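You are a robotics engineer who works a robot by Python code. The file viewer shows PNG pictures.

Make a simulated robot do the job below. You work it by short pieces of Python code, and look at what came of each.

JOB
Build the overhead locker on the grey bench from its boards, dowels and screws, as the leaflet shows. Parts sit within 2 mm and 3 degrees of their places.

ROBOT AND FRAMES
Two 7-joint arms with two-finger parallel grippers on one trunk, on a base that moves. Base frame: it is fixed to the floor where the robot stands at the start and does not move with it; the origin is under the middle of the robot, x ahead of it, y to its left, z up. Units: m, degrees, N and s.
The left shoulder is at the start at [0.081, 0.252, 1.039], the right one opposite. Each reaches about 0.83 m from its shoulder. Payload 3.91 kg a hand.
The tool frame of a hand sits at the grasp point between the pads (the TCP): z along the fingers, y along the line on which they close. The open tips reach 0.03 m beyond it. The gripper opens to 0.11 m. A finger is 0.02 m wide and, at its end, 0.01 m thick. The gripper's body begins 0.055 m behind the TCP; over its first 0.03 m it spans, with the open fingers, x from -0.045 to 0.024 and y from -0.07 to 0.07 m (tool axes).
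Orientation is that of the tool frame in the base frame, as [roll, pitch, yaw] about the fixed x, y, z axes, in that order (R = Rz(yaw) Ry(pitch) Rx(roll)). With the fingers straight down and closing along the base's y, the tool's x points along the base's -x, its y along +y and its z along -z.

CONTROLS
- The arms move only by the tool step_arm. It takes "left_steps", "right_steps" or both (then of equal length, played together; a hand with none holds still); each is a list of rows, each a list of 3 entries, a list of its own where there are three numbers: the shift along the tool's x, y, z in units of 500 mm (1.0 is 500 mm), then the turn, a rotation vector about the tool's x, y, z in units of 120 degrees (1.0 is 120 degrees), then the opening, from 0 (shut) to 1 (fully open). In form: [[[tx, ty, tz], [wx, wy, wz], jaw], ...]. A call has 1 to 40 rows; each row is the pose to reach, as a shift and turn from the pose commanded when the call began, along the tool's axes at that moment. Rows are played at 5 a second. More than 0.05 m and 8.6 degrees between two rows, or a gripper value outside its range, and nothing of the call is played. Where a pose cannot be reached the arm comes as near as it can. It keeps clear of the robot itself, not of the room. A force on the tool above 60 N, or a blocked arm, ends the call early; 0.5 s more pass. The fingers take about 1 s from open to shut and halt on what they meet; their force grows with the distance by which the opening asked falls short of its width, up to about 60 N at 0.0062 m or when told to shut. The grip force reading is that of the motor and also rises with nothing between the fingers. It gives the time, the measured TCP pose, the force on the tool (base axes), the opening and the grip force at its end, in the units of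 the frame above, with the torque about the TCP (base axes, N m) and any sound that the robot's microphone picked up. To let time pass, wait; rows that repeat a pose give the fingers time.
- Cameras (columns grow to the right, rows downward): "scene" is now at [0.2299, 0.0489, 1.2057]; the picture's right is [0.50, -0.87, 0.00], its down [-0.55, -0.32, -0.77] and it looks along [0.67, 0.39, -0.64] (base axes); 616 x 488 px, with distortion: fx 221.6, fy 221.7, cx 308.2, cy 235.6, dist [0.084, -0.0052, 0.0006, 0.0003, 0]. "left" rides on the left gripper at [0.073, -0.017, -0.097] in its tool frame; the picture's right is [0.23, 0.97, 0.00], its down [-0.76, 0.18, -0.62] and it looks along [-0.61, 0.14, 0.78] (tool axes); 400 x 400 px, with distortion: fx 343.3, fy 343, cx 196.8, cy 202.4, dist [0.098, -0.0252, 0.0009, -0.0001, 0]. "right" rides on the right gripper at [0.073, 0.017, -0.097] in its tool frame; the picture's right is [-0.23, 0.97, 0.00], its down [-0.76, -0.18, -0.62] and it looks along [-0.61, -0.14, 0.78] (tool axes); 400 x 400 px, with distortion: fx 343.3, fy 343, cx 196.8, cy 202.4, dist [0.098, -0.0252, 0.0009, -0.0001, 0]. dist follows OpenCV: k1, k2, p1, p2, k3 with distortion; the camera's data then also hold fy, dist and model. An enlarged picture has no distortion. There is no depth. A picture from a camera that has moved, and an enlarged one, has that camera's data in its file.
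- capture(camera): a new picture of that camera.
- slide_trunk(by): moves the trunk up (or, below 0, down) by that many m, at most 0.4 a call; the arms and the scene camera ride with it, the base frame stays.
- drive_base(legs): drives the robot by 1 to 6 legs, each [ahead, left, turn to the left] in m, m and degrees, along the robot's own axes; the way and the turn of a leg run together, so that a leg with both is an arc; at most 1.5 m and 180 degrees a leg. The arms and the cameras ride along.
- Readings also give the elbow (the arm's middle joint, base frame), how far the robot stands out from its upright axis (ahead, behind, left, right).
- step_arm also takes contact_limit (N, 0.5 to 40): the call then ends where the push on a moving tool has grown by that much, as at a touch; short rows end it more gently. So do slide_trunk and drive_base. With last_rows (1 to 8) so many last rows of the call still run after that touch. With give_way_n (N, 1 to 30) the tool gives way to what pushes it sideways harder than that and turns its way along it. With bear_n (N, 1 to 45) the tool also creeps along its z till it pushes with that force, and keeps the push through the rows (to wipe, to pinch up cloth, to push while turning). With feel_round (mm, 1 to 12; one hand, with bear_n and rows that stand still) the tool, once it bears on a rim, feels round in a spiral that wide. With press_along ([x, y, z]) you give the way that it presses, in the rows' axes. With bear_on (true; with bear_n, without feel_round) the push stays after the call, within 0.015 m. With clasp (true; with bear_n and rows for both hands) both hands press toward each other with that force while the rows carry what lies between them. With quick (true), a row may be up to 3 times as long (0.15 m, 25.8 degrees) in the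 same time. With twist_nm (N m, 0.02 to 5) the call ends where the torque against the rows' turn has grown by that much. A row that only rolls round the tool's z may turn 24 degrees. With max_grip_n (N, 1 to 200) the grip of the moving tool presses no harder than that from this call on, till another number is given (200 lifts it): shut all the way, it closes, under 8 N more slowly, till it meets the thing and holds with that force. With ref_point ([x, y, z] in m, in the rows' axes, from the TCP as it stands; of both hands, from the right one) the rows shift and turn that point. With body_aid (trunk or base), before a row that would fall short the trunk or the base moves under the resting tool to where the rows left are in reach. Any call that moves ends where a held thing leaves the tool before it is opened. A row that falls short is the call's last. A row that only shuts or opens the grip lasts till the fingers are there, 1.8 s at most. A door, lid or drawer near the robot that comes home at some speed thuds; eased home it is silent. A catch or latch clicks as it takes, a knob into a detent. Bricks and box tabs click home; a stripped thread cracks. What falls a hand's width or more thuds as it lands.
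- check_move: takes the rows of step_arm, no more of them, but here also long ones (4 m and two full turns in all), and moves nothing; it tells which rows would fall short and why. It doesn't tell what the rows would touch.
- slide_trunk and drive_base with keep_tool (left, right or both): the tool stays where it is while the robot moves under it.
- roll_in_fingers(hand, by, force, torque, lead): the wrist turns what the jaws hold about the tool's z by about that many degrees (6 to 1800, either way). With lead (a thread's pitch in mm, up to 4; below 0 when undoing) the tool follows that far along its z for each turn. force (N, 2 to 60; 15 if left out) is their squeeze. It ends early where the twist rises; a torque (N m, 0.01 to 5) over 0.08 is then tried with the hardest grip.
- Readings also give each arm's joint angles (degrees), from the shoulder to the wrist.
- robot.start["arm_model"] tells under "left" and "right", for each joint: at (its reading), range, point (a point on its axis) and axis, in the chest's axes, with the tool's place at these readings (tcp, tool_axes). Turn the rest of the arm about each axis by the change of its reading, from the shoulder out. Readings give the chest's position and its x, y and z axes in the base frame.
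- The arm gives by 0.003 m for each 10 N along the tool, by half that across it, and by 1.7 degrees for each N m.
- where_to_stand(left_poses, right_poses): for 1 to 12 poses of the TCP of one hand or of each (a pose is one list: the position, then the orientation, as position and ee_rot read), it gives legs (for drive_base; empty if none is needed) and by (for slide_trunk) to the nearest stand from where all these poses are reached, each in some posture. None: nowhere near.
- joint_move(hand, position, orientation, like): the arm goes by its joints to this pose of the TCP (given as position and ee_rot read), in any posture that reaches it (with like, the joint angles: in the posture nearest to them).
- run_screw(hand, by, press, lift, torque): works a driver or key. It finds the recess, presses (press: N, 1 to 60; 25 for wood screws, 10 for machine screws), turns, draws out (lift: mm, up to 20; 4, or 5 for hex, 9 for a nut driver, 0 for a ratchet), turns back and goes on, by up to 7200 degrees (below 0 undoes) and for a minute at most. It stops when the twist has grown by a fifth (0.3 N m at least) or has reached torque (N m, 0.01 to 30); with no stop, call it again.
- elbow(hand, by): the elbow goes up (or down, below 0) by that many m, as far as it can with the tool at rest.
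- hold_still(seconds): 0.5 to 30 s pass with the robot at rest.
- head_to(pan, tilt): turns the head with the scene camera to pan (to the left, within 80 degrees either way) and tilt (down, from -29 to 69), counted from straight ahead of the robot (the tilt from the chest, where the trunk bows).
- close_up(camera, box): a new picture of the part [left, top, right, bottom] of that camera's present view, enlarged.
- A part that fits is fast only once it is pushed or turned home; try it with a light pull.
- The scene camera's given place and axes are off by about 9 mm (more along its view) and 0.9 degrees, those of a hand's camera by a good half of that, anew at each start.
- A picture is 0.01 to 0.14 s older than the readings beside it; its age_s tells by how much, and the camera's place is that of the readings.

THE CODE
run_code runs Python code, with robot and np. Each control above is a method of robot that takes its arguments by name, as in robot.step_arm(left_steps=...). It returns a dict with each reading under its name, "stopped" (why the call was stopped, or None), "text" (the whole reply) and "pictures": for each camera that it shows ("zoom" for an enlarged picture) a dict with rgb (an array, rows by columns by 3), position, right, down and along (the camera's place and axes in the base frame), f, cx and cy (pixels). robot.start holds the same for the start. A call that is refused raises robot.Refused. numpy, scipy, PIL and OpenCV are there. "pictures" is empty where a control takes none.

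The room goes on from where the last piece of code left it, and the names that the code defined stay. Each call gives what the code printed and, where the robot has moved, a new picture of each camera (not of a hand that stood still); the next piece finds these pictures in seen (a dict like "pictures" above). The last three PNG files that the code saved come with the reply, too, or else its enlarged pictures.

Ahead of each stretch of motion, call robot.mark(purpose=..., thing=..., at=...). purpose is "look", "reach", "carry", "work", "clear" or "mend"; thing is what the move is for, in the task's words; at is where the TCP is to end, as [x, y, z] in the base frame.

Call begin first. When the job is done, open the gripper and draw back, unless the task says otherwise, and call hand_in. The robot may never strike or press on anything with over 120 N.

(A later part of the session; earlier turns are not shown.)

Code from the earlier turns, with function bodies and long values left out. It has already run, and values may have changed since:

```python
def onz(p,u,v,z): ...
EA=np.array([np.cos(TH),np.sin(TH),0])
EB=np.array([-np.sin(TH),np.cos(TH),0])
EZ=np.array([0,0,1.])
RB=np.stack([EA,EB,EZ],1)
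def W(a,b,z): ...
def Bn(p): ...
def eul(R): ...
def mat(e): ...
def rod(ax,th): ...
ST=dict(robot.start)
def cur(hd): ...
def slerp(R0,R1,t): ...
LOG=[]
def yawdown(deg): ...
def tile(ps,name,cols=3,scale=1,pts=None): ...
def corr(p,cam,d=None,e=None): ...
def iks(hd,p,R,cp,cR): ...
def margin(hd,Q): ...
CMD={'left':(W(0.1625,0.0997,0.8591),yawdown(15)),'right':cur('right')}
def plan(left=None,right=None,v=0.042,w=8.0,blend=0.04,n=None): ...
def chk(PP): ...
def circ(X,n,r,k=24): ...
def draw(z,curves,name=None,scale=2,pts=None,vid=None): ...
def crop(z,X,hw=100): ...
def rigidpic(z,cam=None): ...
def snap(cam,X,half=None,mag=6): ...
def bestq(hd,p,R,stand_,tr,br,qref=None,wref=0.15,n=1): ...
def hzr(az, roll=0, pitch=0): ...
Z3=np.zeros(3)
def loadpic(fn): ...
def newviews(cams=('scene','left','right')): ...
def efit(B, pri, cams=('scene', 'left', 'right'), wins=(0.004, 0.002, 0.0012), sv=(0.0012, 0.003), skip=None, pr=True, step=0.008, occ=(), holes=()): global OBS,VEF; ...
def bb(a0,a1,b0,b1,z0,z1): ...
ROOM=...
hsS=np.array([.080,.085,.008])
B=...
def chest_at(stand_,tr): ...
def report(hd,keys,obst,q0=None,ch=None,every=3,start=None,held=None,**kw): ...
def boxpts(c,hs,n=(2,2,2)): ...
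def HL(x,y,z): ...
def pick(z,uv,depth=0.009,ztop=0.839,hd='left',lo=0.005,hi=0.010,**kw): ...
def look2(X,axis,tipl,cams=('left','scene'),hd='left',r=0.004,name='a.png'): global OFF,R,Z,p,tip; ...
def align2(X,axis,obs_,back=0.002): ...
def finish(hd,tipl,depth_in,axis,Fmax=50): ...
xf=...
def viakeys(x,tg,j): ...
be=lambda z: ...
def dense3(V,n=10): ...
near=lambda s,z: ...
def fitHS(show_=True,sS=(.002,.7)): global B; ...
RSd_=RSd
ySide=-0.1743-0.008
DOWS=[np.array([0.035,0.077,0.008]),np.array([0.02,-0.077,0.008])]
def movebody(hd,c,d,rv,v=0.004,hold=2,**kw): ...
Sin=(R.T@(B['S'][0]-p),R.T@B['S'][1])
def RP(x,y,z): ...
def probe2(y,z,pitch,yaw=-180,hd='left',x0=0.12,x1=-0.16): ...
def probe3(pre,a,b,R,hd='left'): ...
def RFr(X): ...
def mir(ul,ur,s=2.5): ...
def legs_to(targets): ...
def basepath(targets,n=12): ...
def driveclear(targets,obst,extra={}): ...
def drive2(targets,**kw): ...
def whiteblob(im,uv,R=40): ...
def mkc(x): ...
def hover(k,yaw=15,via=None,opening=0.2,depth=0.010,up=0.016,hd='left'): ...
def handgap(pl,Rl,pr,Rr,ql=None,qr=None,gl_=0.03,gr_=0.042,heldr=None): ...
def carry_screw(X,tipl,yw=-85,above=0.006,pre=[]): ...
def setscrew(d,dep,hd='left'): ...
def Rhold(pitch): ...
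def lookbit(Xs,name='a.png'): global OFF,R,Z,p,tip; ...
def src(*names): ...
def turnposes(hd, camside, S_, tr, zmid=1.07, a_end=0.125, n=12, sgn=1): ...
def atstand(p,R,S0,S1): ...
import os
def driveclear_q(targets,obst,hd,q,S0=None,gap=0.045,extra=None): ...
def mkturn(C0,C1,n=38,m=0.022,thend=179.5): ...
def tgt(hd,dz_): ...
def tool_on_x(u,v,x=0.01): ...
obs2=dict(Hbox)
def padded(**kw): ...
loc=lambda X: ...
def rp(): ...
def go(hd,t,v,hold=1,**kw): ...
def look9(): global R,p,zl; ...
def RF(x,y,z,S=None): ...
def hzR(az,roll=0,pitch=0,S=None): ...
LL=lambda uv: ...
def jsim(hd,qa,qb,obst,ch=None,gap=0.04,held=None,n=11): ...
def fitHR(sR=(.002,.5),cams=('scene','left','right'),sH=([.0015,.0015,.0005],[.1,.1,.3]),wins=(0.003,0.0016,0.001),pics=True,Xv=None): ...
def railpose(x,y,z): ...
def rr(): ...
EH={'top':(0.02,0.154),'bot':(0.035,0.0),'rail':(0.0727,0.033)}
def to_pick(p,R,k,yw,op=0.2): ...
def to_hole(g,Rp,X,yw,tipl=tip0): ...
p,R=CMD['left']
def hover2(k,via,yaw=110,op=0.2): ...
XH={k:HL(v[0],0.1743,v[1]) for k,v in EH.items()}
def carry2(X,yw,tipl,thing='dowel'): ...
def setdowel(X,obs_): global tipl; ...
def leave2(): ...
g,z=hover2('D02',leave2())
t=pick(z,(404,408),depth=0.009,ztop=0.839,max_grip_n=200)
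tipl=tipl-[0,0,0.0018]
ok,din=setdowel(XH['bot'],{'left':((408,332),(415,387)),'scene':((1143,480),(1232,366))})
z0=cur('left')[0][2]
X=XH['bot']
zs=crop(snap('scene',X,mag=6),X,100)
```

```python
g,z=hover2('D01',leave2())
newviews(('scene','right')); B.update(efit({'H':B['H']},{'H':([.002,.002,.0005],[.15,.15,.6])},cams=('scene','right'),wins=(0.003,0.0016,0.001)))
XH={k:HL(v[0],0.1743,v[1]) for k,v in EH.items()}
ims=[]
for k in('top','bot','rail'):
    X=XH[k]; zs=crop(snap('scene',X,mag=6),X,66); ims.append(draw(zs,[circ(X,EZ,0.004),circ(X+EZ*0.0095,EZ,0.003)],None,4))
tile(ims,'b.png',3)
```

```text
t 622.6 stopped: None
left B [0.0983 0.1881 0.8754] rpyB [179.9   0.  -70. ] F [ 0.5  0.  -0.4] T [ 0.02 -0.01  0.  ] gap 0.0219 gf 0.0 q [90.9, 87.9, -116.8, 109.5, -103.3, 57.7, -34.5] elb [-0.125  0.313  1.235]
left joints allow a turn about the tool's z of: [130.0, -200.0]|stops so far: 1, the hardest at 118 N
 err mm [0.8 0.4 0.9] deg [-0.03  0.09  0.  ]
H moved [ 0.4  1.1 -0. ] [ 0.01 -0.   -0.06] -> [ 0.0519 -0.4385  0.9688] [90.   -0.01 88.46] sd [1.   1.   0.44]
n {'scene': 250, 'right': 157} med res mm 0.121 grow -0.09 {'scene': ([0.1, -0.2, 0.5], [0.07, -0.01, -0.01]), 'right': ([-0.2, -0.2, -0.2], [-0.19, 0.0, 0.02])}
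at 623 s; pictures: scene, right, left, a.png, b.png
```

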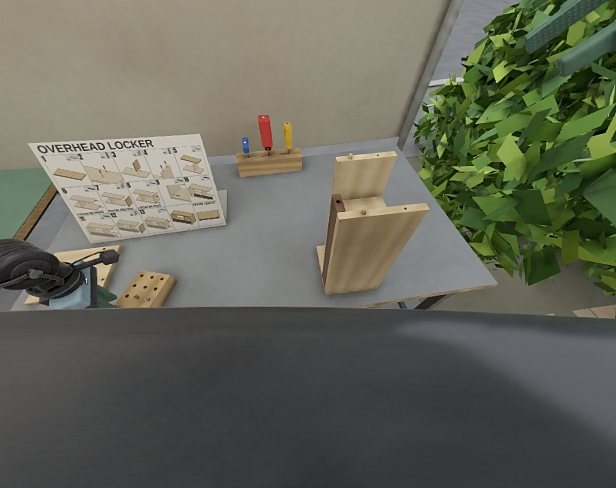

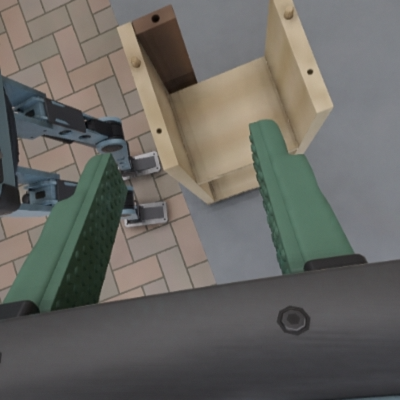

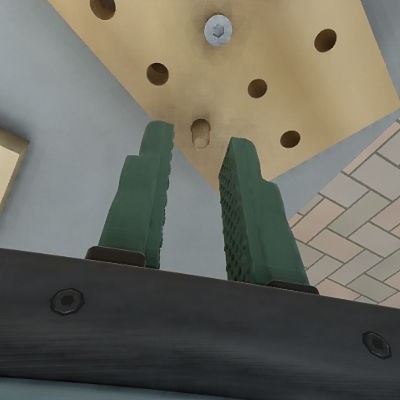

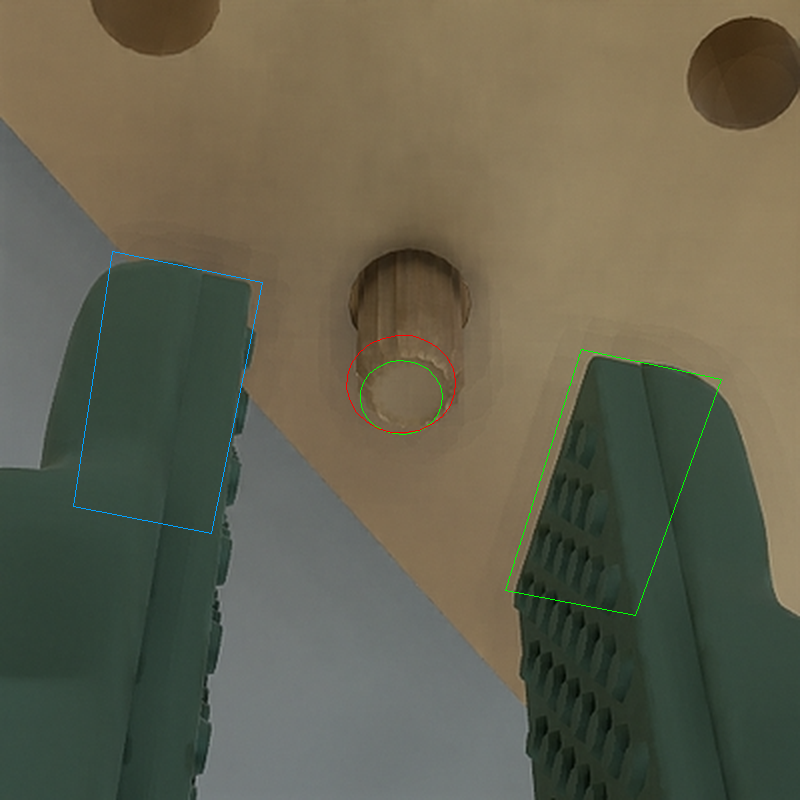

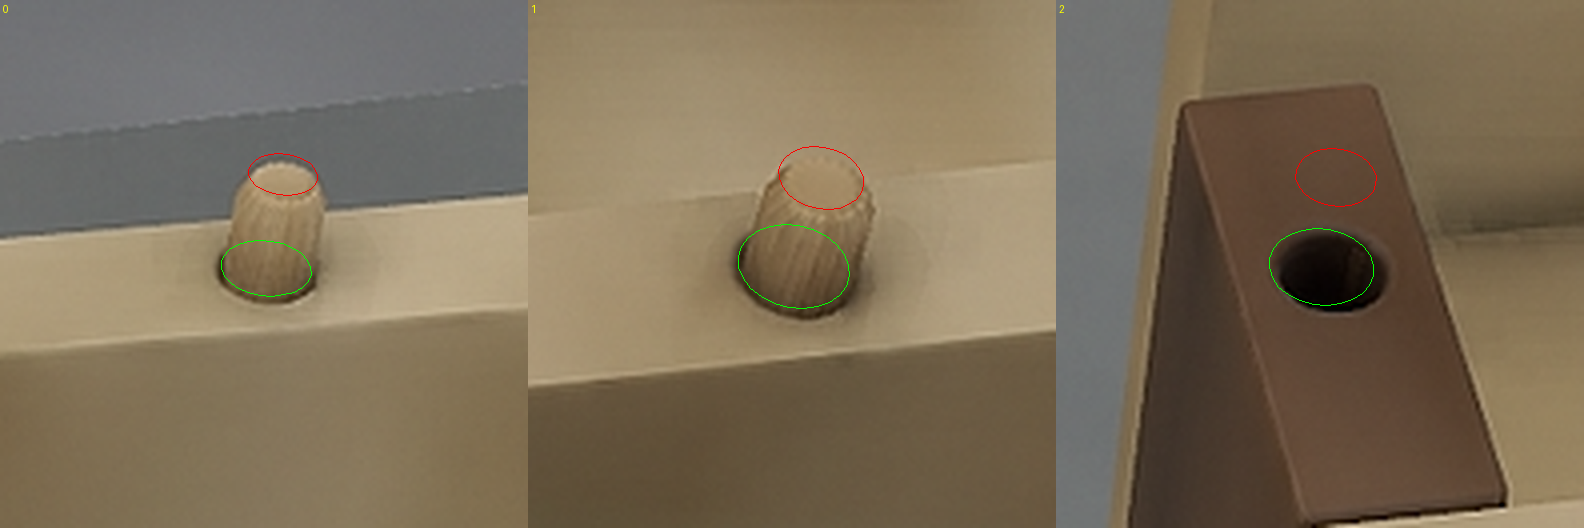

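```python
t=pick(z,(408,391),depth=0.0105,ztop=0.839,max_grip_n=200); tipl=t+[0,0,0.030]
XH['rail']=HL(0.072,0.1743,0.0328)
o=carry2(XH['rail']+EB*0.0015+EA*0.001,72,tipl); look2(XH['rail'],-EZ,tipl)
```

```text
top at [0.0976 0.1868 0.839 ]
t 623.7 stopped: None
left B [0.096  0.1862 0.8592] rpyB [179.9   0.  -70. ] F [ 0.1 -0.3  0.3] T [-0.01 -0.    0.  ] gap 0.0219 gf 0.1 q [88.8, 86.0, -117.8, 108.0, -104.3, 54.7, -33.3] elb [-0.119  0.312  1.231]
left joints allow a turn about the tool's z of: [140.0, -200.0]|stops so far: 1, the hardest at 118 N
 err mm [-0.8 -0.3  1.6] deg [-0.03  0.09  0.  ]
   left over [ 1.6  0.7 -0.7]
t 624.5 stopped: None
left B [0.096  0.186  0.8592] rpyB [179.9   0.  -70. ] F [-0.1 -0.   1. ] T [ 0.04 -0.01 -0.01] gap 0.0058 gf 60.1 q [88.7, 86.0, -117.7, 108.0, -104.3, 54.7, -33.3] elb [-0.119  0.312  1.231]
left joints allow a turn about the tool's z of: [140.0, -200.0]|stops so far: 1, the hardest at 118 N
top in tool [-0.0002  0.      0.0202]
t 629.0 stopped: None
left B [ 0.088  -0.3677  1.2007] rpyB [-179.9    0.2 -107.8] F [-0.6  0.4  0.8] T [-0.01  0.02  0.01] gap 0.0058 gf 60.4 q [118.3, 5.5, -88.7, 90.3, -70.8, 93.1, -12.1] elb [ 0.084 -0.061  1.364]
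left joints allow a turn about the tool's z of: [160.0, -200.0]|stops so far: 1, the hardest at 118 N
 err mm [ 0.5 -1.5  0.4] deg [ 0.16 -0.16  0.2 ]
at 629 s; pictures: scene, left, a.png
```

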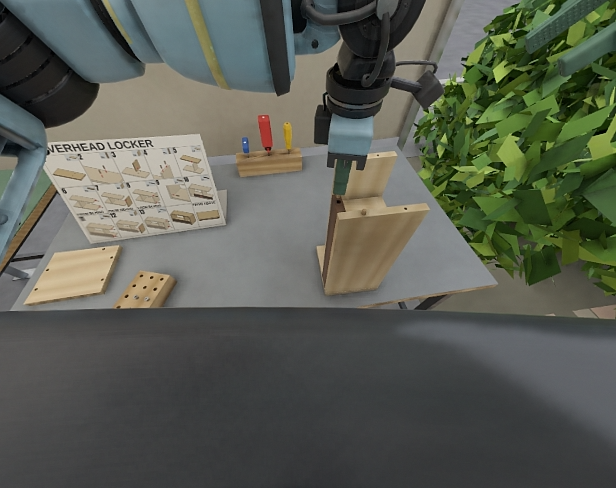

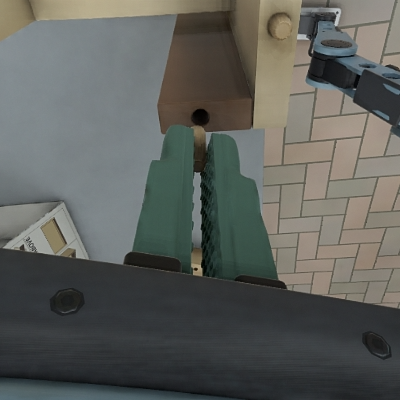

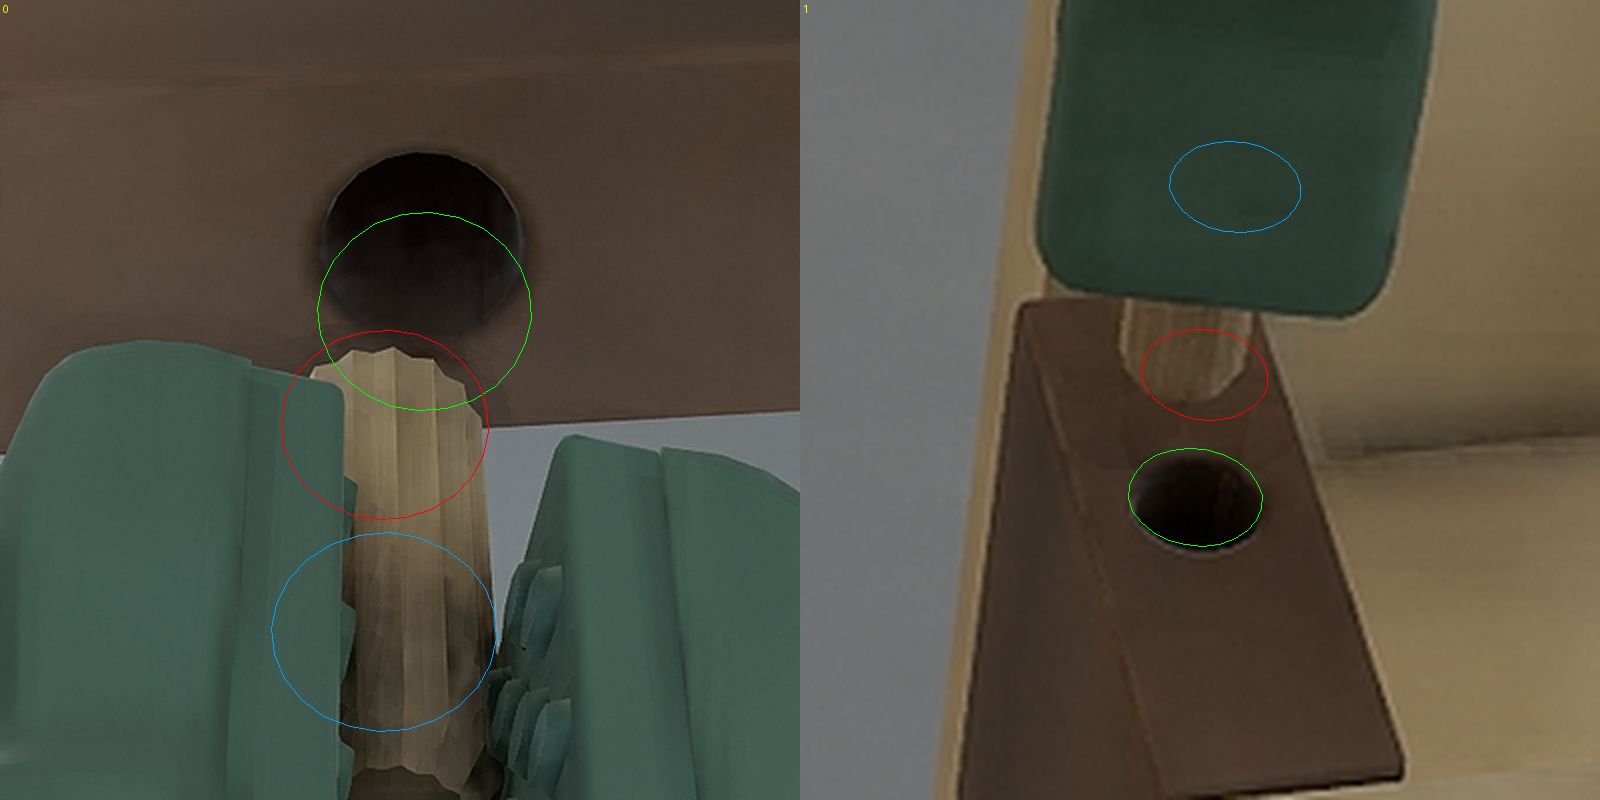

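```python
ob={'left':((423,247),(384,441)),'scene':((1196,503),(1183,352))}
for bk in (0.0015,0.003,0.0045): print(bk); align2(XH['rail'],-EZ,ob,back=bk)
```

```text
0.0015
  left [-1.86 -3.82  0.  ]
  scene [-4.75 -0.72  0.  ]
lateral [-1.71 -1.9   0.  ] to mouth 7.4
0.003
  left [-1.79 -3.06  0.  ]
  scene [-3.31 -1.25  0.  ]
lateral [-1.7  -1.88  0.  ] to mouth 7.4
0.0045
  left [-1.73 -2.3   0.  ]
  scene [-1.86 -1.78  0.  ]
lateral [-1.68 -1.86  0.  ] to mouth 7.4
at 629 s; pictures: none, as the robot has not moved
```

```python
tipl=tipl-[0,0,0.003]; tip=p+R@tipl
ok,din=setdowel(XH['rail'],ob); print(ok,din)
```

```text
left [-1.73 -2.3   0.  ]
  scene [-1.86 -1.78  0.  ]
lateral [-1.68 -1.86  0.  ] to mouth 10.4
  in -2.6 mm lat [-0.1  0.5  0. ] F [0.4 0.6 0. ] None
  in 3.7 mm lat [-0.7 -1.2  0. ] F [-0.1  0.5  5.1] None
  in 17.5 mm lat [-1.   0.5  0. ] F [ 1.7  2.  15.7] None
True 0.017476268339311485
at 632 s; pictures: scene, left
```

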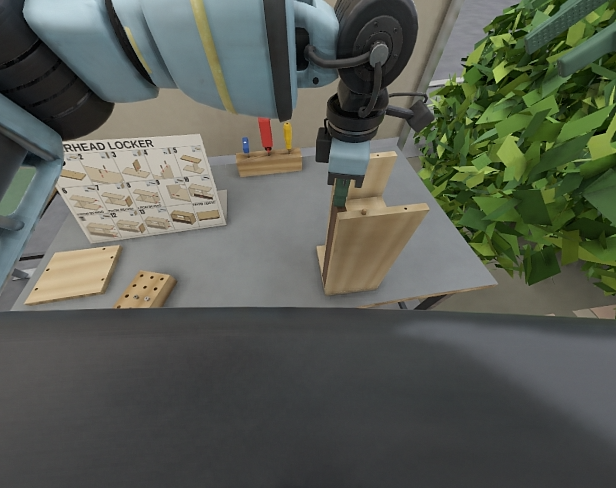

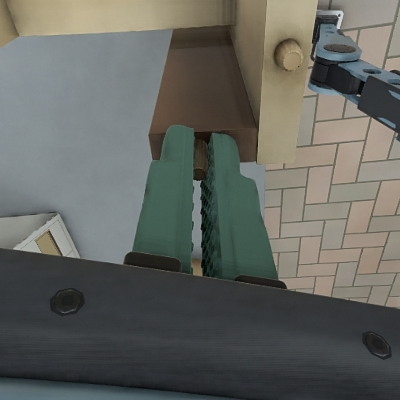

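```python
newviews(('left','scene')); p,R=cur('left'); zl=rigidpic(snap('left',p+R@np.array([0,0,0.02]),mag=4),'left'); zl['rgb']=np.clip(zl['rgb']*1.6,0,255).astype(np.uint8)
cv=[circ(p+R@np.array([0,0,zz]),EZ,0.003) for zz in(0.018,0.014,0.010)]
X=XH['rail']; zs=crop(snap('scene',X,mag=6),X,100)
tile([draw(zl,cv,None,2),draw(zs,[circ(X,EZ,0.004)],None,4)],'a.png',2)
```

```text
at 632 s; pictures: a.png
```

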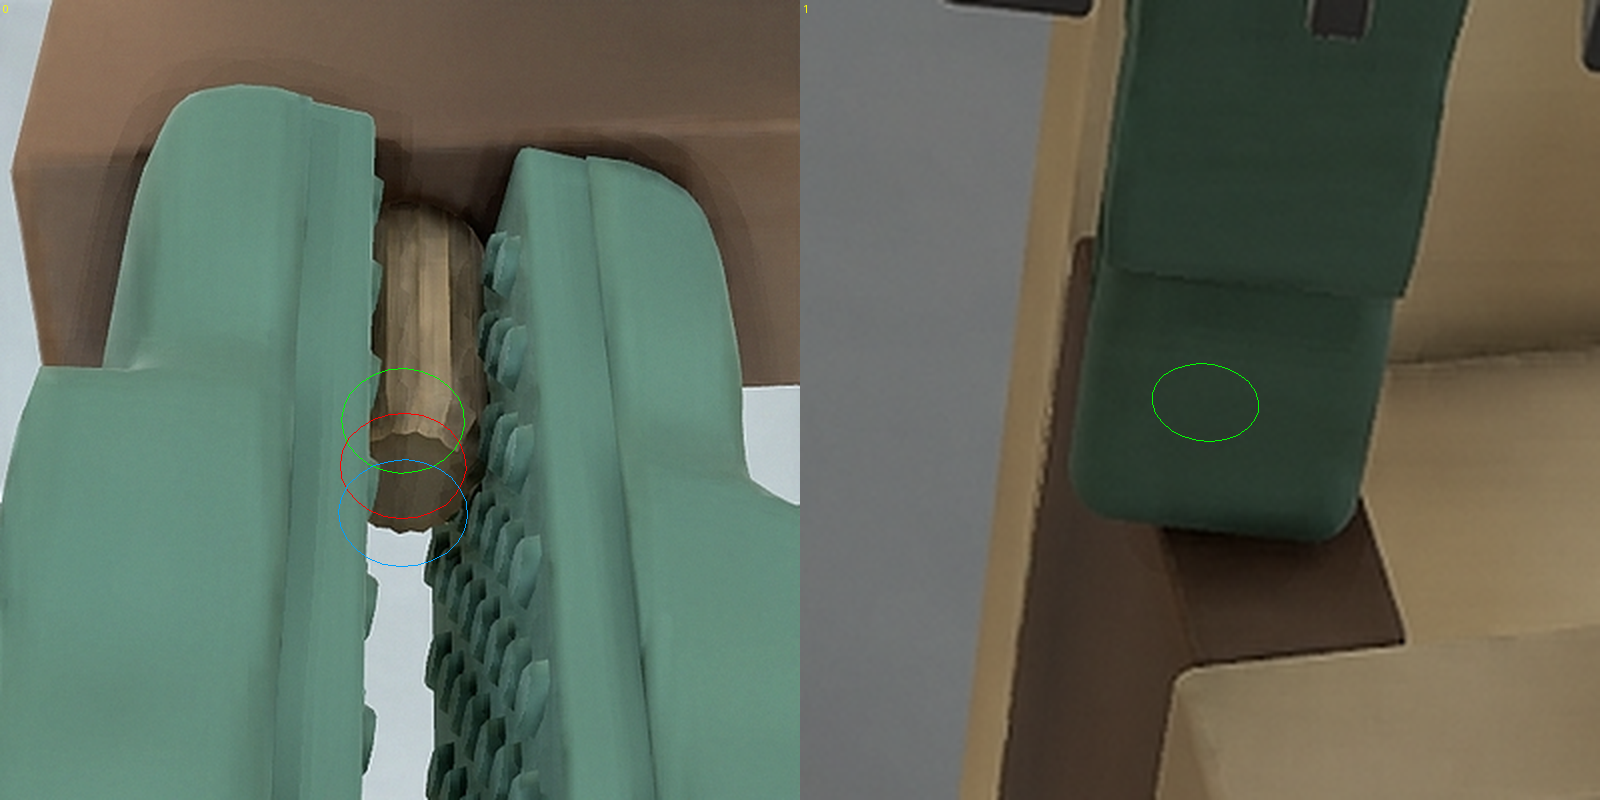

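```python
tipl=np.array([0,0,0.0425]); Xb=finish('left',tipl,0.0128,-EZ)
```

```text
t 633.2 stopped: None
left B [ 0.0869 -0.3678  1.1739] rpyB [-180.     0.1 -108.2] F [-0.2  0.7 -0.7] T [0.04 0.13 0.03] gap 0.0058 gf 60.0 q [115.9, 5.5, -90.3, 92.0, -73.1, 90.8, -11.5] elb [ 0.094 -0.058  1.35 ]
left joints allow a turn about the tool's z of: [160.0, -200.0]|stops so far: 1, the hardest at 118 N
 err mm [0.7 1.5 0.1] deg [ 0.1  -0.03 -0.2 ]
t 633.8 stopped: None
left B [ 0.0859 -0.3697  1.1744] rpyB [-180.     0.1 -108.2] F [0.2 0.1 0.6] T [ 0.01 -0.02  0.  ] gap 0.0146 gf 0.2 q [115.9, 5.3, -90.3, 91.8, -73.1, 90.8, -11.5] elb [ 0.094 -0.062  1.35 ]
left joints allow a turn about the tool's z of: [160.0, -200.0]|stops so far: 1, the hardest at 118 N
t 634.7 stopped: None
left B [ 0.0852 -0.3692  1.1951] rpyB [-180.     0.1 -108.1] F [-0.5  0.7  1.3] T [ 0.   -0.01  0.03] gap 0.0146 gf 0.0 q [117.6, 5.3, -88.7, 90.4, -71.4, 92.9, -12.1] elb [ 0.093 -0.062  1.36 ]
left joints allow a turn about the tool's z of: [160.0, -200.0]|stops so far: 1, the hardest at 118 N
 err mm [-0.5 -0.5 -1.2] deg [ 0.1  -0.03 -0.1 ]
tips over dowel by 4.8
t 635.4 stopped: None
left B [ 0.0879 -0.37    1.1953] rpyB [-180.     0.1 -108.1] F [ 0.2 -0.3  0. ] T [-0.05 -0.03 -0.02] gap 0.0 gf 45.5 q [117.5, 5.3, -88.8, 90.5, -71.5, 92.8, -12.1] elb [ 0.093 -0.062  1.36 ]
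left joints allow a turn about the tool's z of: [160.0, -200.0]|stops so far: 1, the hardest at 118 N
  out 14.9 F [ 1.   0.5 31.5] gap 0.0 None
  out 8.9 F [ 1.   0.8 44.6] gap 0.0 None
  out 8.0 F [ 1.   0.  46.2] gap 0.0 None
  out 8.0 F [ 1.6  1.5 50.1] gap 0.0 None
at 639 s; pictures: scene, left
```

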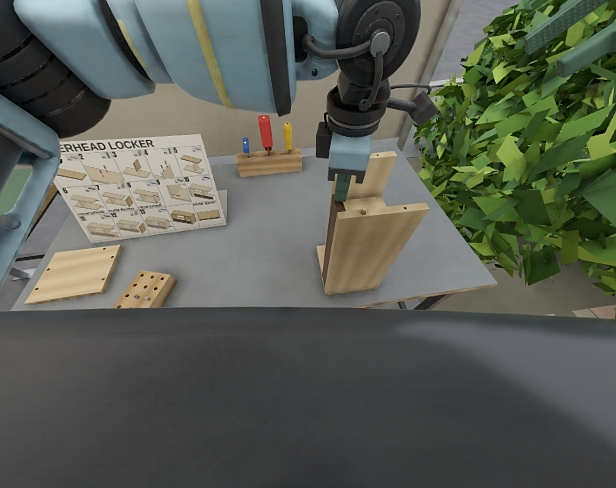

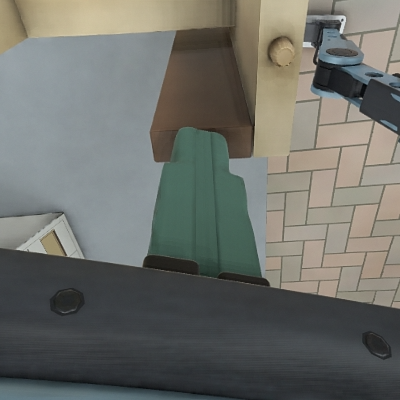

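```python
print(np.round(xf,3).tolist(), Sin, RSd_, ySide, DOWS, hsS); print(Bn(B['L2'][0]),eul(RB.T@B['L2'][1]))
dr=[l for l in LOG if abs(l['right_position'][2]-0.824)<0.003 and l['right_finger_gap']>0.08 or abs(l['left_position'][2]-0.824)<0.003 and l['left_finger_gap']>0.08]
for l in dr[:8]: print(l['time'],Bn(l['right_position']).round(3),(np.array(l['right_contact_force'])@RB).round(1),l['right_joint angles'])
eg=[l for l in LOG if abs(l['right_position'][2]-0.787)<0.004]
for l in eg[:6]: print(l['time'],Bn(l['right_position']).round(3),eul(RB.T@mat(l['right_ee_rot'])).round(),l['right_finger_gap'],l['right_joint angles'],Bn([*l['robot x, y, heading'][:2],0]).round(2))
out=[]
for ps in (0,15,30,45):
  for a0 in (-0.30,-0.35,-0.40,-0.45):
    for b0 in (0.2,0.28,0.36,0.44,0.52,0.6):
      S1=np.array([a0,b0,ps])
      for tr in (0.208,0.1):
        q1,m1=bestq('right',W(0.21,0.352,0.825),yawdown(0),S1,tr,1); q1b,m1b=bestq('right',W(0.21,0.352,0.825),yawdown(180),S1,tr,1)
        if max(m1,m1b)<15: continue
        for al in (0,20):
          q2,m2=bestq('right',W(-0.045,0.345,0.787),hzr(al,-90,0),S1,tr,1); q3,m3=bestq('right',W(-0.045,0.345,0.787)-hzr(al,-90,0)[:,2]*0.06,hzr(al,-90,0),S1,tr,1)
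          m=min(max(m1,m1b),m2,m3)
          if m>15: out.append((round(np.hypot(a0+0.27,b0+0.35)+ps*0.003,2),S1.tolist(),tr,al,round(m),q2.round().astype(int).tolist()))
out.sort(key=lambda x:x[0]+(0.12 if x[2]<0.2 else 0))
for x in out[:14]: print(x)
```

```text
[0.047, -0.765, 0.958, 21.182, -132.504, -18.274, 0.101, -0.726, 1.141, 57.086, -210.162, -22.186, 0.122, -0.623, 1.201, 79.029, -253.143, -11.854] (array([-0.001 ,  0.0005,  0.0661]), array([[ 0.0059,  1.    , -0.0016],
       [ 0.0006,  0.0016,  1.    ],
       [ 1.    , -0.0059, -0.0006]])) [[ 1.  0.  0.]
 [ 0.  0.  1.]
 [ 0. -1.  0.]] -0.18230000000000002 [array([0.035, 0.077, 0.008]), array([ 0.02 , -0.077,  0.008])] [0.08  0.085 0.008]
[0.2466 0.3517 0.7873] [ 0.022   0.0021 -0.0312]
288.2 [-0.09  -0.751  0.79 ] [90. -0. 90.] 0.0455 [14.9, 52.3, -93.0, 97.0, 94.0, 88.8, 45.5] [-0.32 -0.45  0.  ]
290.2 [-0.033 -0.752  0.789] [90. -0. 90.] 0.0365 [20.2, 51.0, -90.9, 94.5, 97.8, 83.0, 46.4] [-0.32 -0.45  0.  ]
(np.float64(0.64), [-0.3, 0.2, 30.0], 0.208, 20, 24, [15, 3, -81, 71, 97, 89, 21])
(np.float64(0.65), [-0.35, 0.2, 30.0], 0.208, 20, 28, [17, 6, -77, 72, 97, 83, 21])
(np.float64(0.68), [-0.3, 0.28, 15.0], 0.208, 0, 17, [9, 0, -77, 70, 91, 92, 20])
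(np.float64(0.68), [-0.3, 0.28, 15.0], 0.208, 20, 32, [13, 12, -85, 81, 92, 79, 21])
(np.float64(0.68), [-0.35, 0.28, 15.0], 0.208, 0, 21, [15, 2, -77, 69, 97, 90, 21])
(np.float64(0.68), [-0.35, 0.28, 15.0], 0.208, 20, 24, [13, 13, -76, 80, 90, 70, 23])
(np.float64(0.69), [-0.3, 0.2, 45.0], 0.208, 20, 22, [1, 3, -60, 76, 83, 87, 20])
(np.float64(0.69), [-0.35, 0.2, 45.0], 0.208, 20, 28, [4, 7, -58, 78, 88, 84, 20])
(np.float64(0.7), [-0.4, 0.2, 45.0], 0.208, 20, 31, [8, 11, -57, 79, 92, 81, 21])
(np.float64(0.71), [-0.3, 0.36, 0.0], 0.208, 0, 21, [9, 11, -81, 80, 89, 81, 21])
(np.float64(0.71), [-0.3, 0.36, 0.0], 0.208, 20, 21, [-9, 13, -52, 88, 54, 41, 37])
(np.float64(0.71), [-0.45, 0.2, 45.0], 0.208, 0, 20, [12, 1, -44, 67, 93, 88, 21])
(np.float64(0.71), [-0.45, 0.2, 45.0], 0.208, 20, 28, [9, 13, -51, 79, 93, 74, 22])
(np.float64(0.6), [-0.3, 0.2, 15.0], 0.1, 20, 28, [32, 5, -90, 97, 95, 85, -2])
at 639 s; pictures: none, as the robot has not moved
```

```python
SB=np.array([-0.32,0.615,0.]); chB=chest_at(SB,0.208); SW_=np.array([-0.29,-0.41,0.]); chW=chest_at(SW_,0.208)
def cands(hd,p,R,ch,br,mmin=18):
    r=iks(hd,p,R,*ch)
    if r is None: return []
    Q=r[0][0,br]; s=1 if hd=='left' else -1; m=np.minimum(margin(hd,Q),(s*r[1][:,1]-0.19)*400); return [q for q,mm in zip(Q,m) if mm>mmin]
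def sh(C,k=4): return [q.round().astype(int).tolist() for q in C[::max(1,len(C)//k)]]
for yw in (0,180):
    print('drag',yw,sh(cands('right',W(0.237,0.352,0.825),yawdown(yw),chB,1)),'\n   end',sh(cands('right',W(0.005,0.352,0.86),yawdown(yw),chB,1)))
for roll in (-90,90):
  for br in (0,1):
    print('pre',roll,br,sh(cands('right',W(-0.105,0.34,0.787),hzr(0,roll,0),chB,br)))
    print(' place',br,sh(cands('right',W(0.12,-0.50,1.175),hzr(90,-roll,0),chW,br)))
fl=sorted(os.listdir('pics'),key=lambda s:int(s.split('_')[0])); print([f for f in fl if 'scene' in f and f.endswith('json')][-60:-30])
```

```text
drag 0 [[68, 26, -73, 54, -114, 76, -153], [72, 27, -84, 54, -105, 71, -152], [77, 27, -96, 54, -97, 67, -151], [82, 26, -107, 54, -88, 62, -150], [86, 24, -118, 54, -79, 57, -151], [90, 22, -128, 54, -69, 53, -153]] 
   end [[28, 47, -42, 119, -132, 96, -130], [38, 53, -56, 119, -127, 90, -125], [50, 57, -72, 119, -123, 82, -120], [66, 58, -90, 119, -120, 75, -115], [81, 57, -108, 119, -116, 67, -110], [94, 53, -124, 119, -114, 59, -106]]
drag 180 [[55, 17, -37, 54, -144, 88, 17], [61, 23, -57, 54, -126, 82, 23], [70, 26, -79, 54, -110, 74, 28], [80, 26, -101, 54, -93, 64, 30], [88, 23, -123, 54, -74, 55, 28]] 
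   end [[28, 47, -42, 119, -132, 96, 50], [38, 53, -56, 119, -127, 90, 55], [50, 57, -72, 119, -123, 82, 60], [66, 58, -90, 119, -120, 75, 65], [81, 57, -108, 119, -116, 67, 70], [94, 53, -124, 119, -114, 59, 74]]
pre -90 0 [[-34, 20, -16, 97, -142, -43, -116], [-27, 33, -33, 97, -121, -55, -129], [-14, 43, -54, 97, -105, -69, -136], [5, 49, -82, 97, -92, -85, -138]]
 place 0 [[35, -2, 6, 112, 91, -96, -132], [34, 10, -3, 112, 99, -84, -133], [36, 22, -12, 112, 107, -71, -136], [40, 34, -24, 112, 117, -59, -142], [48, 44, -38, 112, 130, -48, -150]]
pre -90 1 [[-36, -2, 5, 97, -8, 37, 99], [-35, 16, -12, 97, 31, 41, 69], [-27, 33, -33, 97, 59, 55, 51], [-10, 45, -61, 97, 79, 73, 43], [16, 49, -98, 97, 95, 93, 42]]
 place 1 [[35, -2, 6, 112, -89, 96, 48], [36, 22, -12, 112, -73, 71, 44], [48, 44, -38, 112, -50, 48, 30], [80, 56, -81, 112, -9, 36, -4]]
pre 90 0 [[-34, 20, -16, 97, -142, -43, 64], [-27, 33, -33, 97, -121, -55, 51], [-14, 43, -54, 97, -105, -69, 44], [5, 49, -82, 97, -92, -85, 42]]
 place 0 [[35, -2, 6, 112, 91, -96, 48], [34, 10, -3, 112, 99, -84, 47], [36, 22, -12, 112, 107, -71, 44], [40, 34, -24, 112, 117, -59, 38], [48, 44, -38, 112, 130, -48, 30]]
pre 90 1 [[-36, -2, 5, 97, -8, 37, -81], [-35, 16, -12, 97, 31, 41, -111], [-27, 33, -33, 97, 59, 55, -129], [-10, 45, -61, 97, 79, 73, -137], [16, 49, -98, 97, 95, 93, -138]]
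 place 1 [[35, -2, 6, 112, -89, 96, -132], [34, 10, -3, 112, -81, 84, -133], [36, 22, -12, 112, -73, 71, -136], [40, 34, -24, 112, -63, 59, -142], [48, 44, -38, 112, -50, 48, -150]]
['1595_scene.json', '1598_scene.json', '1601_scene.json', '1618_scene.json', '1623_scene.json', '1625_scene.json', '1630_scene.json', '1633_scene.json', '1636_scene.json', '1646_scene.json', '1649_scene.json', '1651_scene.json', '1654_scene.json', '1657_scene.json', '1660_scene.json', '1662_scene.json', '1667_scene.json', '1669_scene.json', '1672_scene.json', '1677_scene.json', '1686_scene.json', '1688_scene.json', '1693_scene.json', '1697_scene.json', '1711_scene.json', '1716_scene.json', '1717_scene.json', '1730_scene.json', '1733_scene.json', '1755_scene.json']
at 639 s; pictures: none, as the robot has not moved
```

```python
sv=corr(loadpic('1716_scene.json'),'scene'); print(Bn(sv['position']))
print('green bench',[Bn(onz(sv,*uv,0.779)).round(3).tolist() for uv in [(241,267),(386,198),(172,148),(254,287),(318,252)]])
obB={'bench':obs2['bench'],'block':obs2['block'],'leaf':ROOM['leaf'],'board':bb(-0.066,0.096,0.265,0.44,0.779,0.795),'green':bb(-0.04,0.7,0.6,1.8,0.7,0.9),
     'hip':bb(SB[0]-0.25,SB[0]+0.0,SB[1]-0.155,SB[1]+0.155,0.6,0.86),'belly':bb(SB[0]-0.25,SB[0]+0.08,SB[1]-0.15,SB[1]+0.15,0.86,0.97),'chest':bb(SB[0]-0.25,SB[0]+0.165,SB[1]-0.16,SB[1]+0.16,0.97,1.2),'knee':bb(SB[0],SB[0]+0.2,SB[1]-0.15,SB[1]+0.15,0.3,0.6)}
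near=lambda C,q:min(C,key=lambda x:np.abs(x-np.array(q)).sum())
preP=W(-0.105,0.34,0.787)
for name,yw,roll,br in(('A',0,-90,0),('C',180,-90,1)):
  for zl_,al_ in((0.87,0.005),(0.88,-0.05)):
    qa=near(cands('right',W(al_,0.352,zl_),yawdown(yw),chB,1),[50,57,-72,119,-120,80,0]); qb=near(cands('right',preP,hzr(0,roll,0),chB,br),[-14,43,-54,97,0,0,0])
    print(name,qa.round(),qb.round()); jsim('right',qa,qb,obB,ch=chB,gap=0.045)
heldS=np.array([0,0,0.064])+boxpts(Z3,np.array([0.085,0.008,0.08]),(3,2,3))
obF={k:v for k,v in obB.items() if k!='board'}
for name,br in(('A',0),('C',1)):
  for lift in((-0.06,0.34,0.83),(-0.05,0.34,0.92)):
    qa=near(cands('right',W(*lift),hzr(0,-90,0),chB,br),[-5,45,-60,97,0,0,0]); tgF=(W(SB[0]+0.41,SB[1]-0.12,1.21),hzr(90,90,0)); qb=near(cands('right',*tgF,chB,1),[55,45,-45,112,-45,48,25])
    print('flip',name,qa.round(),qb.round()); jsim('right',qa,qb,obF,ch=chB,gap=0.016,held=heldS)
```

```text
[-0.1002  0.0212  1.4522]
green bench [[-0.016, 0.582, 0.779], [0.773, 0.581, 0.779], [0.002, 1.771, 0.779], [-0.012, 0.475, 0.779], [0.266, 0.479, 0.779]]
A [  51.   57.  -71.  120. -122.   83. -119.] [ -14.   43.  -54.   97. -105.  -69. -136.]
[[0.0, 0.35, 0.87, 90], [-0.0, 0.4, 0.84, 76], [-0.01, 0.44, 0.82, 62], [-0.01, 0.47, 0.81, 49], [-0.01, 0.49, 0.81, 37], [-0.01, 0.5, 0.81, 27], [-0.02, 0.49, 0.8, 18], [-0.02, 0.47, 0.8, 12], [-0.04, 0.43, 0.79, 7], [-0.06, 0.39, 0.79, 3], [-0.11, 0.34, 0.79, 0]] {'bench': -0.008, 'block': 0.097, 'board': -0.033, 'green': 0.063, 'hip': 0.063, 'belly': 0.046, 'chest': 0.037}
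A [  54.   63.  -79.  131. -124.   81. -111.] [ -14.   43.  -54.   97. -105.  -69. -136.]
[[-0.05, 0.35, 0.88, 90], [-0.06, 0.4, 0.85, 75], [-0.06, 0.45, 0.84, 61], [-0.06, 0.48, 0.83, 48], [-0.05, 0.5, 0.83, 36], [-0.04, 0.51, 0.83, 25], [-0.04, 0.5, 0.82, 17], [-0.03, 0.48, 0.82, 10], [-0.04, 0.44, 0.81, 6], [-0.07, 0.39, 0.8, 3], [-0.11, 0.34, 0.79, 0]] {'bench': 0.009, 'board': -0.012, 'green': 0.052, 'hip': 0.063, 'belly': 0.04, 'chest': 0.022}
C [  51.   57.  -71.  120. -122.   83.   61.] [-14.  43. -54.  97.  75.  69.  44.]
[[0.01, 0.35, 0.87, 90], [-0.08, 0.39, 0.85, 65], [-0.14, 0.43, 0.86, 41], [-0.18, 0.46, 0.9, 18], [-0.2, 0.49, 0.94, -5], [-0.18, 0.5, 0.97, -25], [-0.15, 0.49, 0.99, -40], [-0.11, 0.47, 0.97, -45], [-0.08, 0.43, 0.93, -36], [-0.08, 0.39, 0.86, -20], [-0.11, 0.34, 0.79, 0]] {'bench': 0.059, 'block': 0.097, 'board': 0.016, 'hip': 0.062, 'belly': -0.001, 'chest': -0.032}
C [  44.   62.  -69.  131. -126.   85.   66.] [-14.  43. -54.  97.  75.  69.  44.]
[[-0.05, 0.35, 0.88, 90], [-0.13, 0.39, 0.86, 65], [-0.19, 0.42, 0.88, 41], [-0.23, 0.45, 0.92, 17], [-0.23, 0.48, 0.96, -6], [-0.21, 0.49, 0.99, -26], [-0.17, 0.49, 1.0, -42], [-0.12, 0.47, 0.99, -46], [-0.09, 0.43, 0.94, -37], [-0.08, 0.39, 0.87, -20], [-0.11, 0.34, 0.79, 0]] {'bench': 0.067, 'board': 0.016, 'hip': 0.062, 'belly': -0.02, 'chest': -0.049}
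flip A [  -7.   49.  -58.  107.  -95.  -69. -144.] [ 53.  50. -39. 112. -41.  49.  28.]
[[-0.06, 0.34, 0.83, 0], [-0.01, 0.36, 0.83, 3], [0.04, 0.37, 0.85, 5], [0.08, 0.39, 0.87, 6], [0.12, 0.42, 0.9, 6], [0.14, 0.44, 0.95, 6], [0.15, 0.46, 0.99, 4], [0.15, 0.48, 1.05, 2], [0.14, 0.49, 1.1, 1], [0.12, 0.5, 1.16, 0], [0.09, 0.5, 1.21, 0]] {'bench': 0.025, 'block': 0.088, 'hip': 0.079, 'belly': 0.058, 'chest': 0.037, 'held-bench': -0.004, 'held-block': 0.035, 'held-green': 0.016}
flip A [ -35.   32.  -16.  126. -103.  -34. -153.] [ 53.  50. -39. 112. -41.  49.  28.]
[[-0.05, 0.34, 0.92, 0], [-0.01, 0.37, 0.93, 0], [0.03, 0.4, 0.94, -1], [0.06, 0.43, 0.96, -2], [0.08, 0.45, 0.99, -3], [0.1, 0.47, 1.02, -4], [0.11, 0.49, 1.05, -4], [0.11, 0.5, 1.09, -4], [0.11, 0.5, 1.13, -3], [0.1, 0.5, 1.17, -2], [0.09, 0.5, 1.21, 0]] {'bench': 0.101, 'hip': 0.096, 'belly': 0.065, 'chest': 0.018, 'held-bench': 0.096, 'held-block': 0.08, 'held-green': 0.045, 'held-chest': 0.103}
flip C [ -7.  49. -58. 107.  85.  69.  36.] [ 53.  50. -39. 112. -41.  49.  28.]
[[-0.06, 0.34, 0.83, 0], [-0.01, 0.36, 0.89, -15], [0.01, 0.39, 0.96, -29], [0.03, 0.41, 1.01, -40], [0.03, 0.43, 1.06, -46], [0.03, 0.45, 1.1, -44], [0.03, 0.47, 1.12, -38], [0.04, 0.48, 1.14, -28], [0.05, 0.49, 1.16, -18], [0.07, 0.5, 1.18, -8], [0.09, 0.5, 1.21, 0]] {'bench': 0.039, 'block': 0.1, 'hip': 0.079, 'belly': 0.058, 'chest': 0.037, 'held-bench': 0.043, 'held-block': 0.035}
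flip C [ -6.  60. -59. 126.  95.  71.  24.] [ 53.  50. -39. 112. -41.  49.  28.]
[[-0.05, 0.34, 0.92, 0], [-0.02, 0.36, 0.98, -18], [0.0, 0.38, 1.04, -33], [0.0, 0.4, 1.09, -46], [0.0, 0.43, 1.13, -52], [-0.0, 0.45, 1.15, -50], [-0.0, 0.47, 1.16, -41], [0.01, 0.48, 1.17, -30], [0.02, 0.49, 1.18, -18], [0.05, 0.5, 1.19, -8], [0.09, 0.5, 1.21, 0]] {'bench': 0.119, 'hip': 0.096, 'belly': 0.065, 'chest': 0.011, 'held-block': 0.08, 'held-chest': 0.098}
at 639 s; pictures: none, as the robot has not moved
```

```python
obB['green']=bb(-0.02,0.77,0.58,1.8,0.7,0.78); obB['cups']=bb(0.02,0.5,0.68,1.8,0.78,0.9)
qn=np.array(ST['right_joint angles'])
for br in (1,0):
    qb=near(cands('right',W(-0.115,0.34,0.80),hzr(0,-90,0),chB,br),[-5,45,-65,97,0,0,0]); print(br,qb.round()); jsim('right',qn,qb,obB,ch=chB,gap=0.045)
qa=near(cands('right',W(0.005,0.352,0.825),yawdown(180),chB,1),[60,57,-85,119,-120,80,0]); st=(W(0.005,0.352,0.825),yawdown(180),1.0)
for mid in [(-0.09,0.33,0.88,0,-45,45),(-0.09,0.33,0.88,20,-60,40),(-0.10,0.33,0.87,-20,-30,40)]:
    keys=[(W(-0.005,0.35,0.87),yawdown(180),0.9,0.03),(W(*mid[:3]),hzr(*mid[3:]),0.6,0.08),(preP,hzr(0,-90,0),0.4)]
    print(mid); Q=report('right',keys,obB,q0=qa,ch=chB,start=st,every=4)
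```

```text
1 [-12.  47. -60. 101.  78.  74.  42.]
[[0.09, 0.35, 1.36, 45], [0.07, 0.37, 1.3, 33], [0.05, 0.39, 1.26, 16], [0.03, 0.4, 1.22, -4], [0.03, 0.4, 1.2, -24], [0.03, 0.4, 1.16, -44], [0.03, 0.39, 1.11, -60], [0.03, 0.37, 1.05, -60], [0.01, 0.36, 0.97, -44], [-0.04, 0.35, 0.88, -23], [-0.12, 0.34, 0.8, 0]] {'bench': 0.051, 'block': 0.055, 'board': 0.004, 'hip': 0.061, 'belly': 0.035, 'chest': 0.037}
0 [  -8.   48.  -67.  101.  -99.  -78. -139.]
[[0.09, 0.35, 1.36, 45], [0.15, 0.38, 1.29, 36], [0.19, 0.4, 1.22, 28], [0.23, 0.41, 1.14, 22], [0.24, 0.42, 1.06, 18], [0.22, 0.41, 0.98, 15], [0.19, 0.4, 0.91, 12], [0.13, 0.39, 0.86, 9], [0.06, 0.38, 0.82, 6], [-0.02, 0.36, 0.8, 3], [-0.12, 0.34, 0.8, 0]] {'bench': -0.014, 'block': 0.056, 'leaf': 0.103, 'board': -0.042, 'hip': 0.061, 'belly': 0.035, 'chest': 0.037}
(-0.09, 0.33, 0.88, 0, -45, 45)
   0 [55, 56, -81, 116, -124, 76, 62] elb [-0.16, 0.1, 1.11] tcp [0.0, 0.35, 0.83] 
   4 [53, 65, -86, 136, -149, 79, 62] elb [-0.19, 0.08, 1.13] tcp [-0.04, 0.34, 0.87] 
   8 [95, 70, -137, 142, -160, 70, 57] elb [-0.18, 0.06, 1.23] tcp [-0.08, 0.33, 0.87] err 89
   12 [95, 69, -136, 143, -162, 69, 46] elb [-0.17, 0.06, 1.23] tcp [-0.1, 0.33, 0.84] err 184
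   16 [71, 18, -137, 115, -164, 113, 63] elb [-0.03, 0.28, 1.09] tcp [-0.1, 0.34, 0.8] err 212
   18 [69, 16, -139, 109, -164, 114, 62] elb [-0.04, 0.29, 1.08] tcp [-0.11, 0.34, 0.79] err 224
rows 19 margin 0.0 maxstep 48.0 maxerr 223.7 {'bench': (0.022, 0), 'board': (0.006, 0), 'hip': (0.056, 15), 'belly': (0.034, 15), 'chest': (-0.037, 15)}
(-0.09, 0.33, 0.88, 20, -60, 40)
   0 [55, 56, -81, 116, -124, 76, 62] elb [-0.16, 0.1, 1.11] tcp [0.0, 0.35, 0.83] 
   4 [55, 64, -85, 133, -142, 77, 56] elb [-0.18, 0.08, 1.14] tcp [-0.03, 0.34, 0.87] 
   8 [31, 71, -69, 140, -161, 69, 32] elb [-0.25, 0.06, 1.14] tcp [-0.05, 0.34, 0.88] err 25
   12 [31, 81, -69, 141, -162, 50, 7] elb [-0.27, 0.04, 1.18] tcp [-0.08, 0.33, 0.87] err 91
   16 [31, 79, -69, 136, -163, 43, -12] elb [-0.27, 0.04, 1.18] tcp [-0.1, 0.34, 0.83] err 199
   20 [30, 75, -69, 125, -164, 32, -23] elb [-0.26, 0.05, 1.15] tcp [-0.11, 0.34, 0.79] err 283
rows 21 margin 0.0 maxstep 29.0 maxerr 282.8 {'bench': (0.022, 0), 'board': (0.006, 0), 'belly': (0.037, 18), 'chest': (0.037, 0)}
(-0.1, 0.33, 0.87, -20, -30, 40)
   0 [55, 56, -81, 116, -124, 76, 62] elb [-0.16, 0.1, 1.11] tcp [0.0, 0.35, 0.83] 
   4 [49, 63, -87, 138, -158, 85, 77] elb [-0.19, 0.08, 1.12] tcp [-0.05, 0.34, 0.87] 
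   8 [50, 60, -87, 141, -159, 99, 71] elb [-0.18, 0.09, 1.11] tcp [-0.09, 0.33, 0.86] err 121
   12 [52, 55, -88, 142, -161, 107, 55] elb [-0.16, 0.11, 1.1] tcp [-0.1, 0.33, 0.83] err 208
   16 [53, 59, -89, 141, -164, 97, 29] elb [-0.17, 0.09, 1.11] tcp [-0.1, 0.34, 0.8] err 279
   19 [53, 59, -89, 138, -164, 90, 19] elb [-0.17, 0.09, 1.11] tcp [-0.11, 0.34, 0.79] err 308
rows 20 margin 0.0 maxstep 13.0 maxerr 308.4 {'bench': (0.022, 0), 'board': (0.006, 0), 'hip': (0.031, 13), 'belly': (0.017, 10), 'chest': (0.008, 9)}
at 639 s; pictures: none, as the robot has not moved
```

```python
cS=B['L2'][0]; obD={'leaf':ROOM['leaf'],'block':obs2['block'],'p4':obs2['p4'],'p0':obs2['p0'],'green':obB['green']}
for tl in (10,16):
    Rd=rod(EB,np.radians(-tl))@yawdown(180); print((RB.T@Rd[:,2]).round(2))
    low=np.array([-0.01,0,0.03]); c0_=W(0.240,0.3517,0.795); d0=c0_-Rd@low
    ks=leave2()[:1]+[(W(0.14,-0.10,1.17),slerp(CMD['left'][1],Rd,0.4),0,0.1),(d0+EZ*0.07,Rd,0.9,0.04),(d0+EZ*0.008,Rd,0.9)]
    Q=report('left',ks,obD,every=6)
    Q=report('left',[(d0-EZ*0.008,Rd,0.9,0.001),(d0-EZ*0.008-EA*0.231,Rd,0.9)],obD,q0=Q[-1],start=(d0,Rd,0.9),every=3)
    Q=report('left',[(d0+EZ*0.05-EA*0.231,Rd,0.9,0.03),(RF(0.36,0.16,1.22),yawdown(150),0)],obD,q0=Q[-1],start=(d0-EA*0.231,Rd,0.9),every=6)
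    print(chk(plan(left=ks)))
```

```text
[ 0.17 -0.   -0.98]
   0 [115, 5, -91, 92, -74, 90, -11] elb [0.09, -0.06, 1.35] tcp [0.09, -0.37, 1.17] 
   6 [119, 36, -92, 113, -73, 91, 8] elb [0.07, 0.12, 1.35] tcp [0.12, -0.19, 1.19] 
   12 [112, 72, -100, 119, -89, 85, 10] elb [-0.04, 0.28, 1.28] tcp [0.17, 0.03, 1.09] 
   18 [100, 83, -109, 92, -92, 64, 3] elb [-0.1, 0.31, 1.25] tcp [0.22, 0.23, 0.97] 
   24 [78, 67, -111, 48, -63, 45, -17] elb [-0.03, 0.26, 1.19] tcp [0.24, 0.35, 0.83] 
rows 25 margin 20.0 maxstep 11.0 maxerr 0.0 {'leaf': (0.035, 24), 'p4': (-0.008, 0), 'p0': (0.001, 0)}
   0 [75, 65, -110, 45, -61, 45, -19] elb [-0.03, 0.25, 1.18] tcp [0.24, 0.35, 0.82] 
   3 [78, 82, -116, 72, -75, 36, -6] elb [-0.1, 0.3, 1.22] tcp [0.15, 0.35, 0.82] 
   6 [76, 97, -119, 91, -87, 28, 2] elb [-0.18, 0.33, 1.25] tcp [0.04, 0.35, 0.82] 
   8 [75, 100, -120, 94, -90, 26, 3] elb [-0.2, 0.33, 1.25] tcp [0.01, 0.35, 0.82] 
rows 9 margin 27.0 maxstep 11.0 maxerr 0.0 {'leaf': (0.035, 0)}
   0 [75, 103, -118, 96, -91, 29, 3] elb [-0.21, 0.33, 1.26] tcp [0.01, 0.35, 0.83] 
   6 [79, 109, -92, 129, -103, 64, 25] elb [-0.24, 0.33, 1.28] tcp [0.04, 0.2, 0.98] 
   12 [93, 74, -73, 136, -86, 98, 52] elb [-0.05, 0.28, 1.25] tcp [0.08, -0.0, 1.11] 
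   18 [107, 38, -71, 114, -74, 109, 60] elb [0.08, 0.13, 1.3] tcp [0.11, -0.16, 1.22] 
rows 19 margin 6.0 maxstep 8.0 maxerr 0.0 {'block': (0.048, 3)}
every row is in reach
[ 0.28 -0.   -0.96]
   0 [115, 5, -91, 92, -74, 90, -11] elb [0.09, -0.06, 1.35] tcp [0.09, -0.37, 1.17] 
   6 [119, 37, -91, 115, -75, 90, 8] elb [0.07, 0.12, 1.35] tcp [0.12, -0.19, 1.19] 
   12 [112, 74, -100, 122, -91, 82, 11] elb [-0.05, 0.28, 1.28] tcp [0.17, 0.03, 1.09] 
   18 [100, 86, -109, 96, -95, 59, 4] elb [-0.12, 0.31, 1.25] tcp [0.21, 0.23, 0.97] 
   24 [79, 71, -113, 55, -64, 37, -15] elb [-0.05, 0.28, 1.2] tcp [0.24, 0.35, 0.83] 
rows 25 margin 21.0 maxstep 10.0 maxerr 0.0 {'leaf': (0.051, 24), 'p4': (-0.008, 0), 'p0': (0.001, 0)}
   0 [76, 69, -112, 52, -60, 35, -18] elb [-0.04, 0.27, 1.19] tcp [0.24, 0.35, 0.82] 
   3 [79, 85, -118, 76, -76, 27, -5] elb [-0.12, 0.31, 1.22] tcp [0.15, 0.35, 0.82] 
   6 [76, 99, -122, 93, -90, 20, 4] elb [-0.2, 0.33, 1.25] tcp [0.04, 0.35, 0.82] 
   8 [75, 102, -123, 96, -93, 18, 5] elb [-0.21, 0.33, 1.26] tcp [0.01, 0.35, 0.82] 
rows 9 margin 24.0 maxstep 9.0 maxerr 0.0 {'leaf': (0.051, 0)}
   0 [75, 105, -120, 98, -93, 21, 4] elb [-0.23, 0.33, 1.26] tcp [0.01, 0.35, 0.83] 
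   6 [77, 111, -93, 132, -106, 58, 26] elb [-0.25, 0.33, 1.29] tcp [0.04, 0.2, 0.98] 
   12 [92, 75, -71, 137, -87, 97, 52] elb [-0.05, 0.28, 1.25] tcp [0.08, -0.0, 1.11] 
   18 [106, 38, -70, 114, -74, 110, 60] elb [0.08, 0.13, 1.3] tcp [0.11, -0.16, 1.22] 
rows 19 margin 5.0 maxstep 8.0 maxerr 0.0 {'block': (0.049, 3)}
every row is in reach
at 639 s; pictures: scene
```

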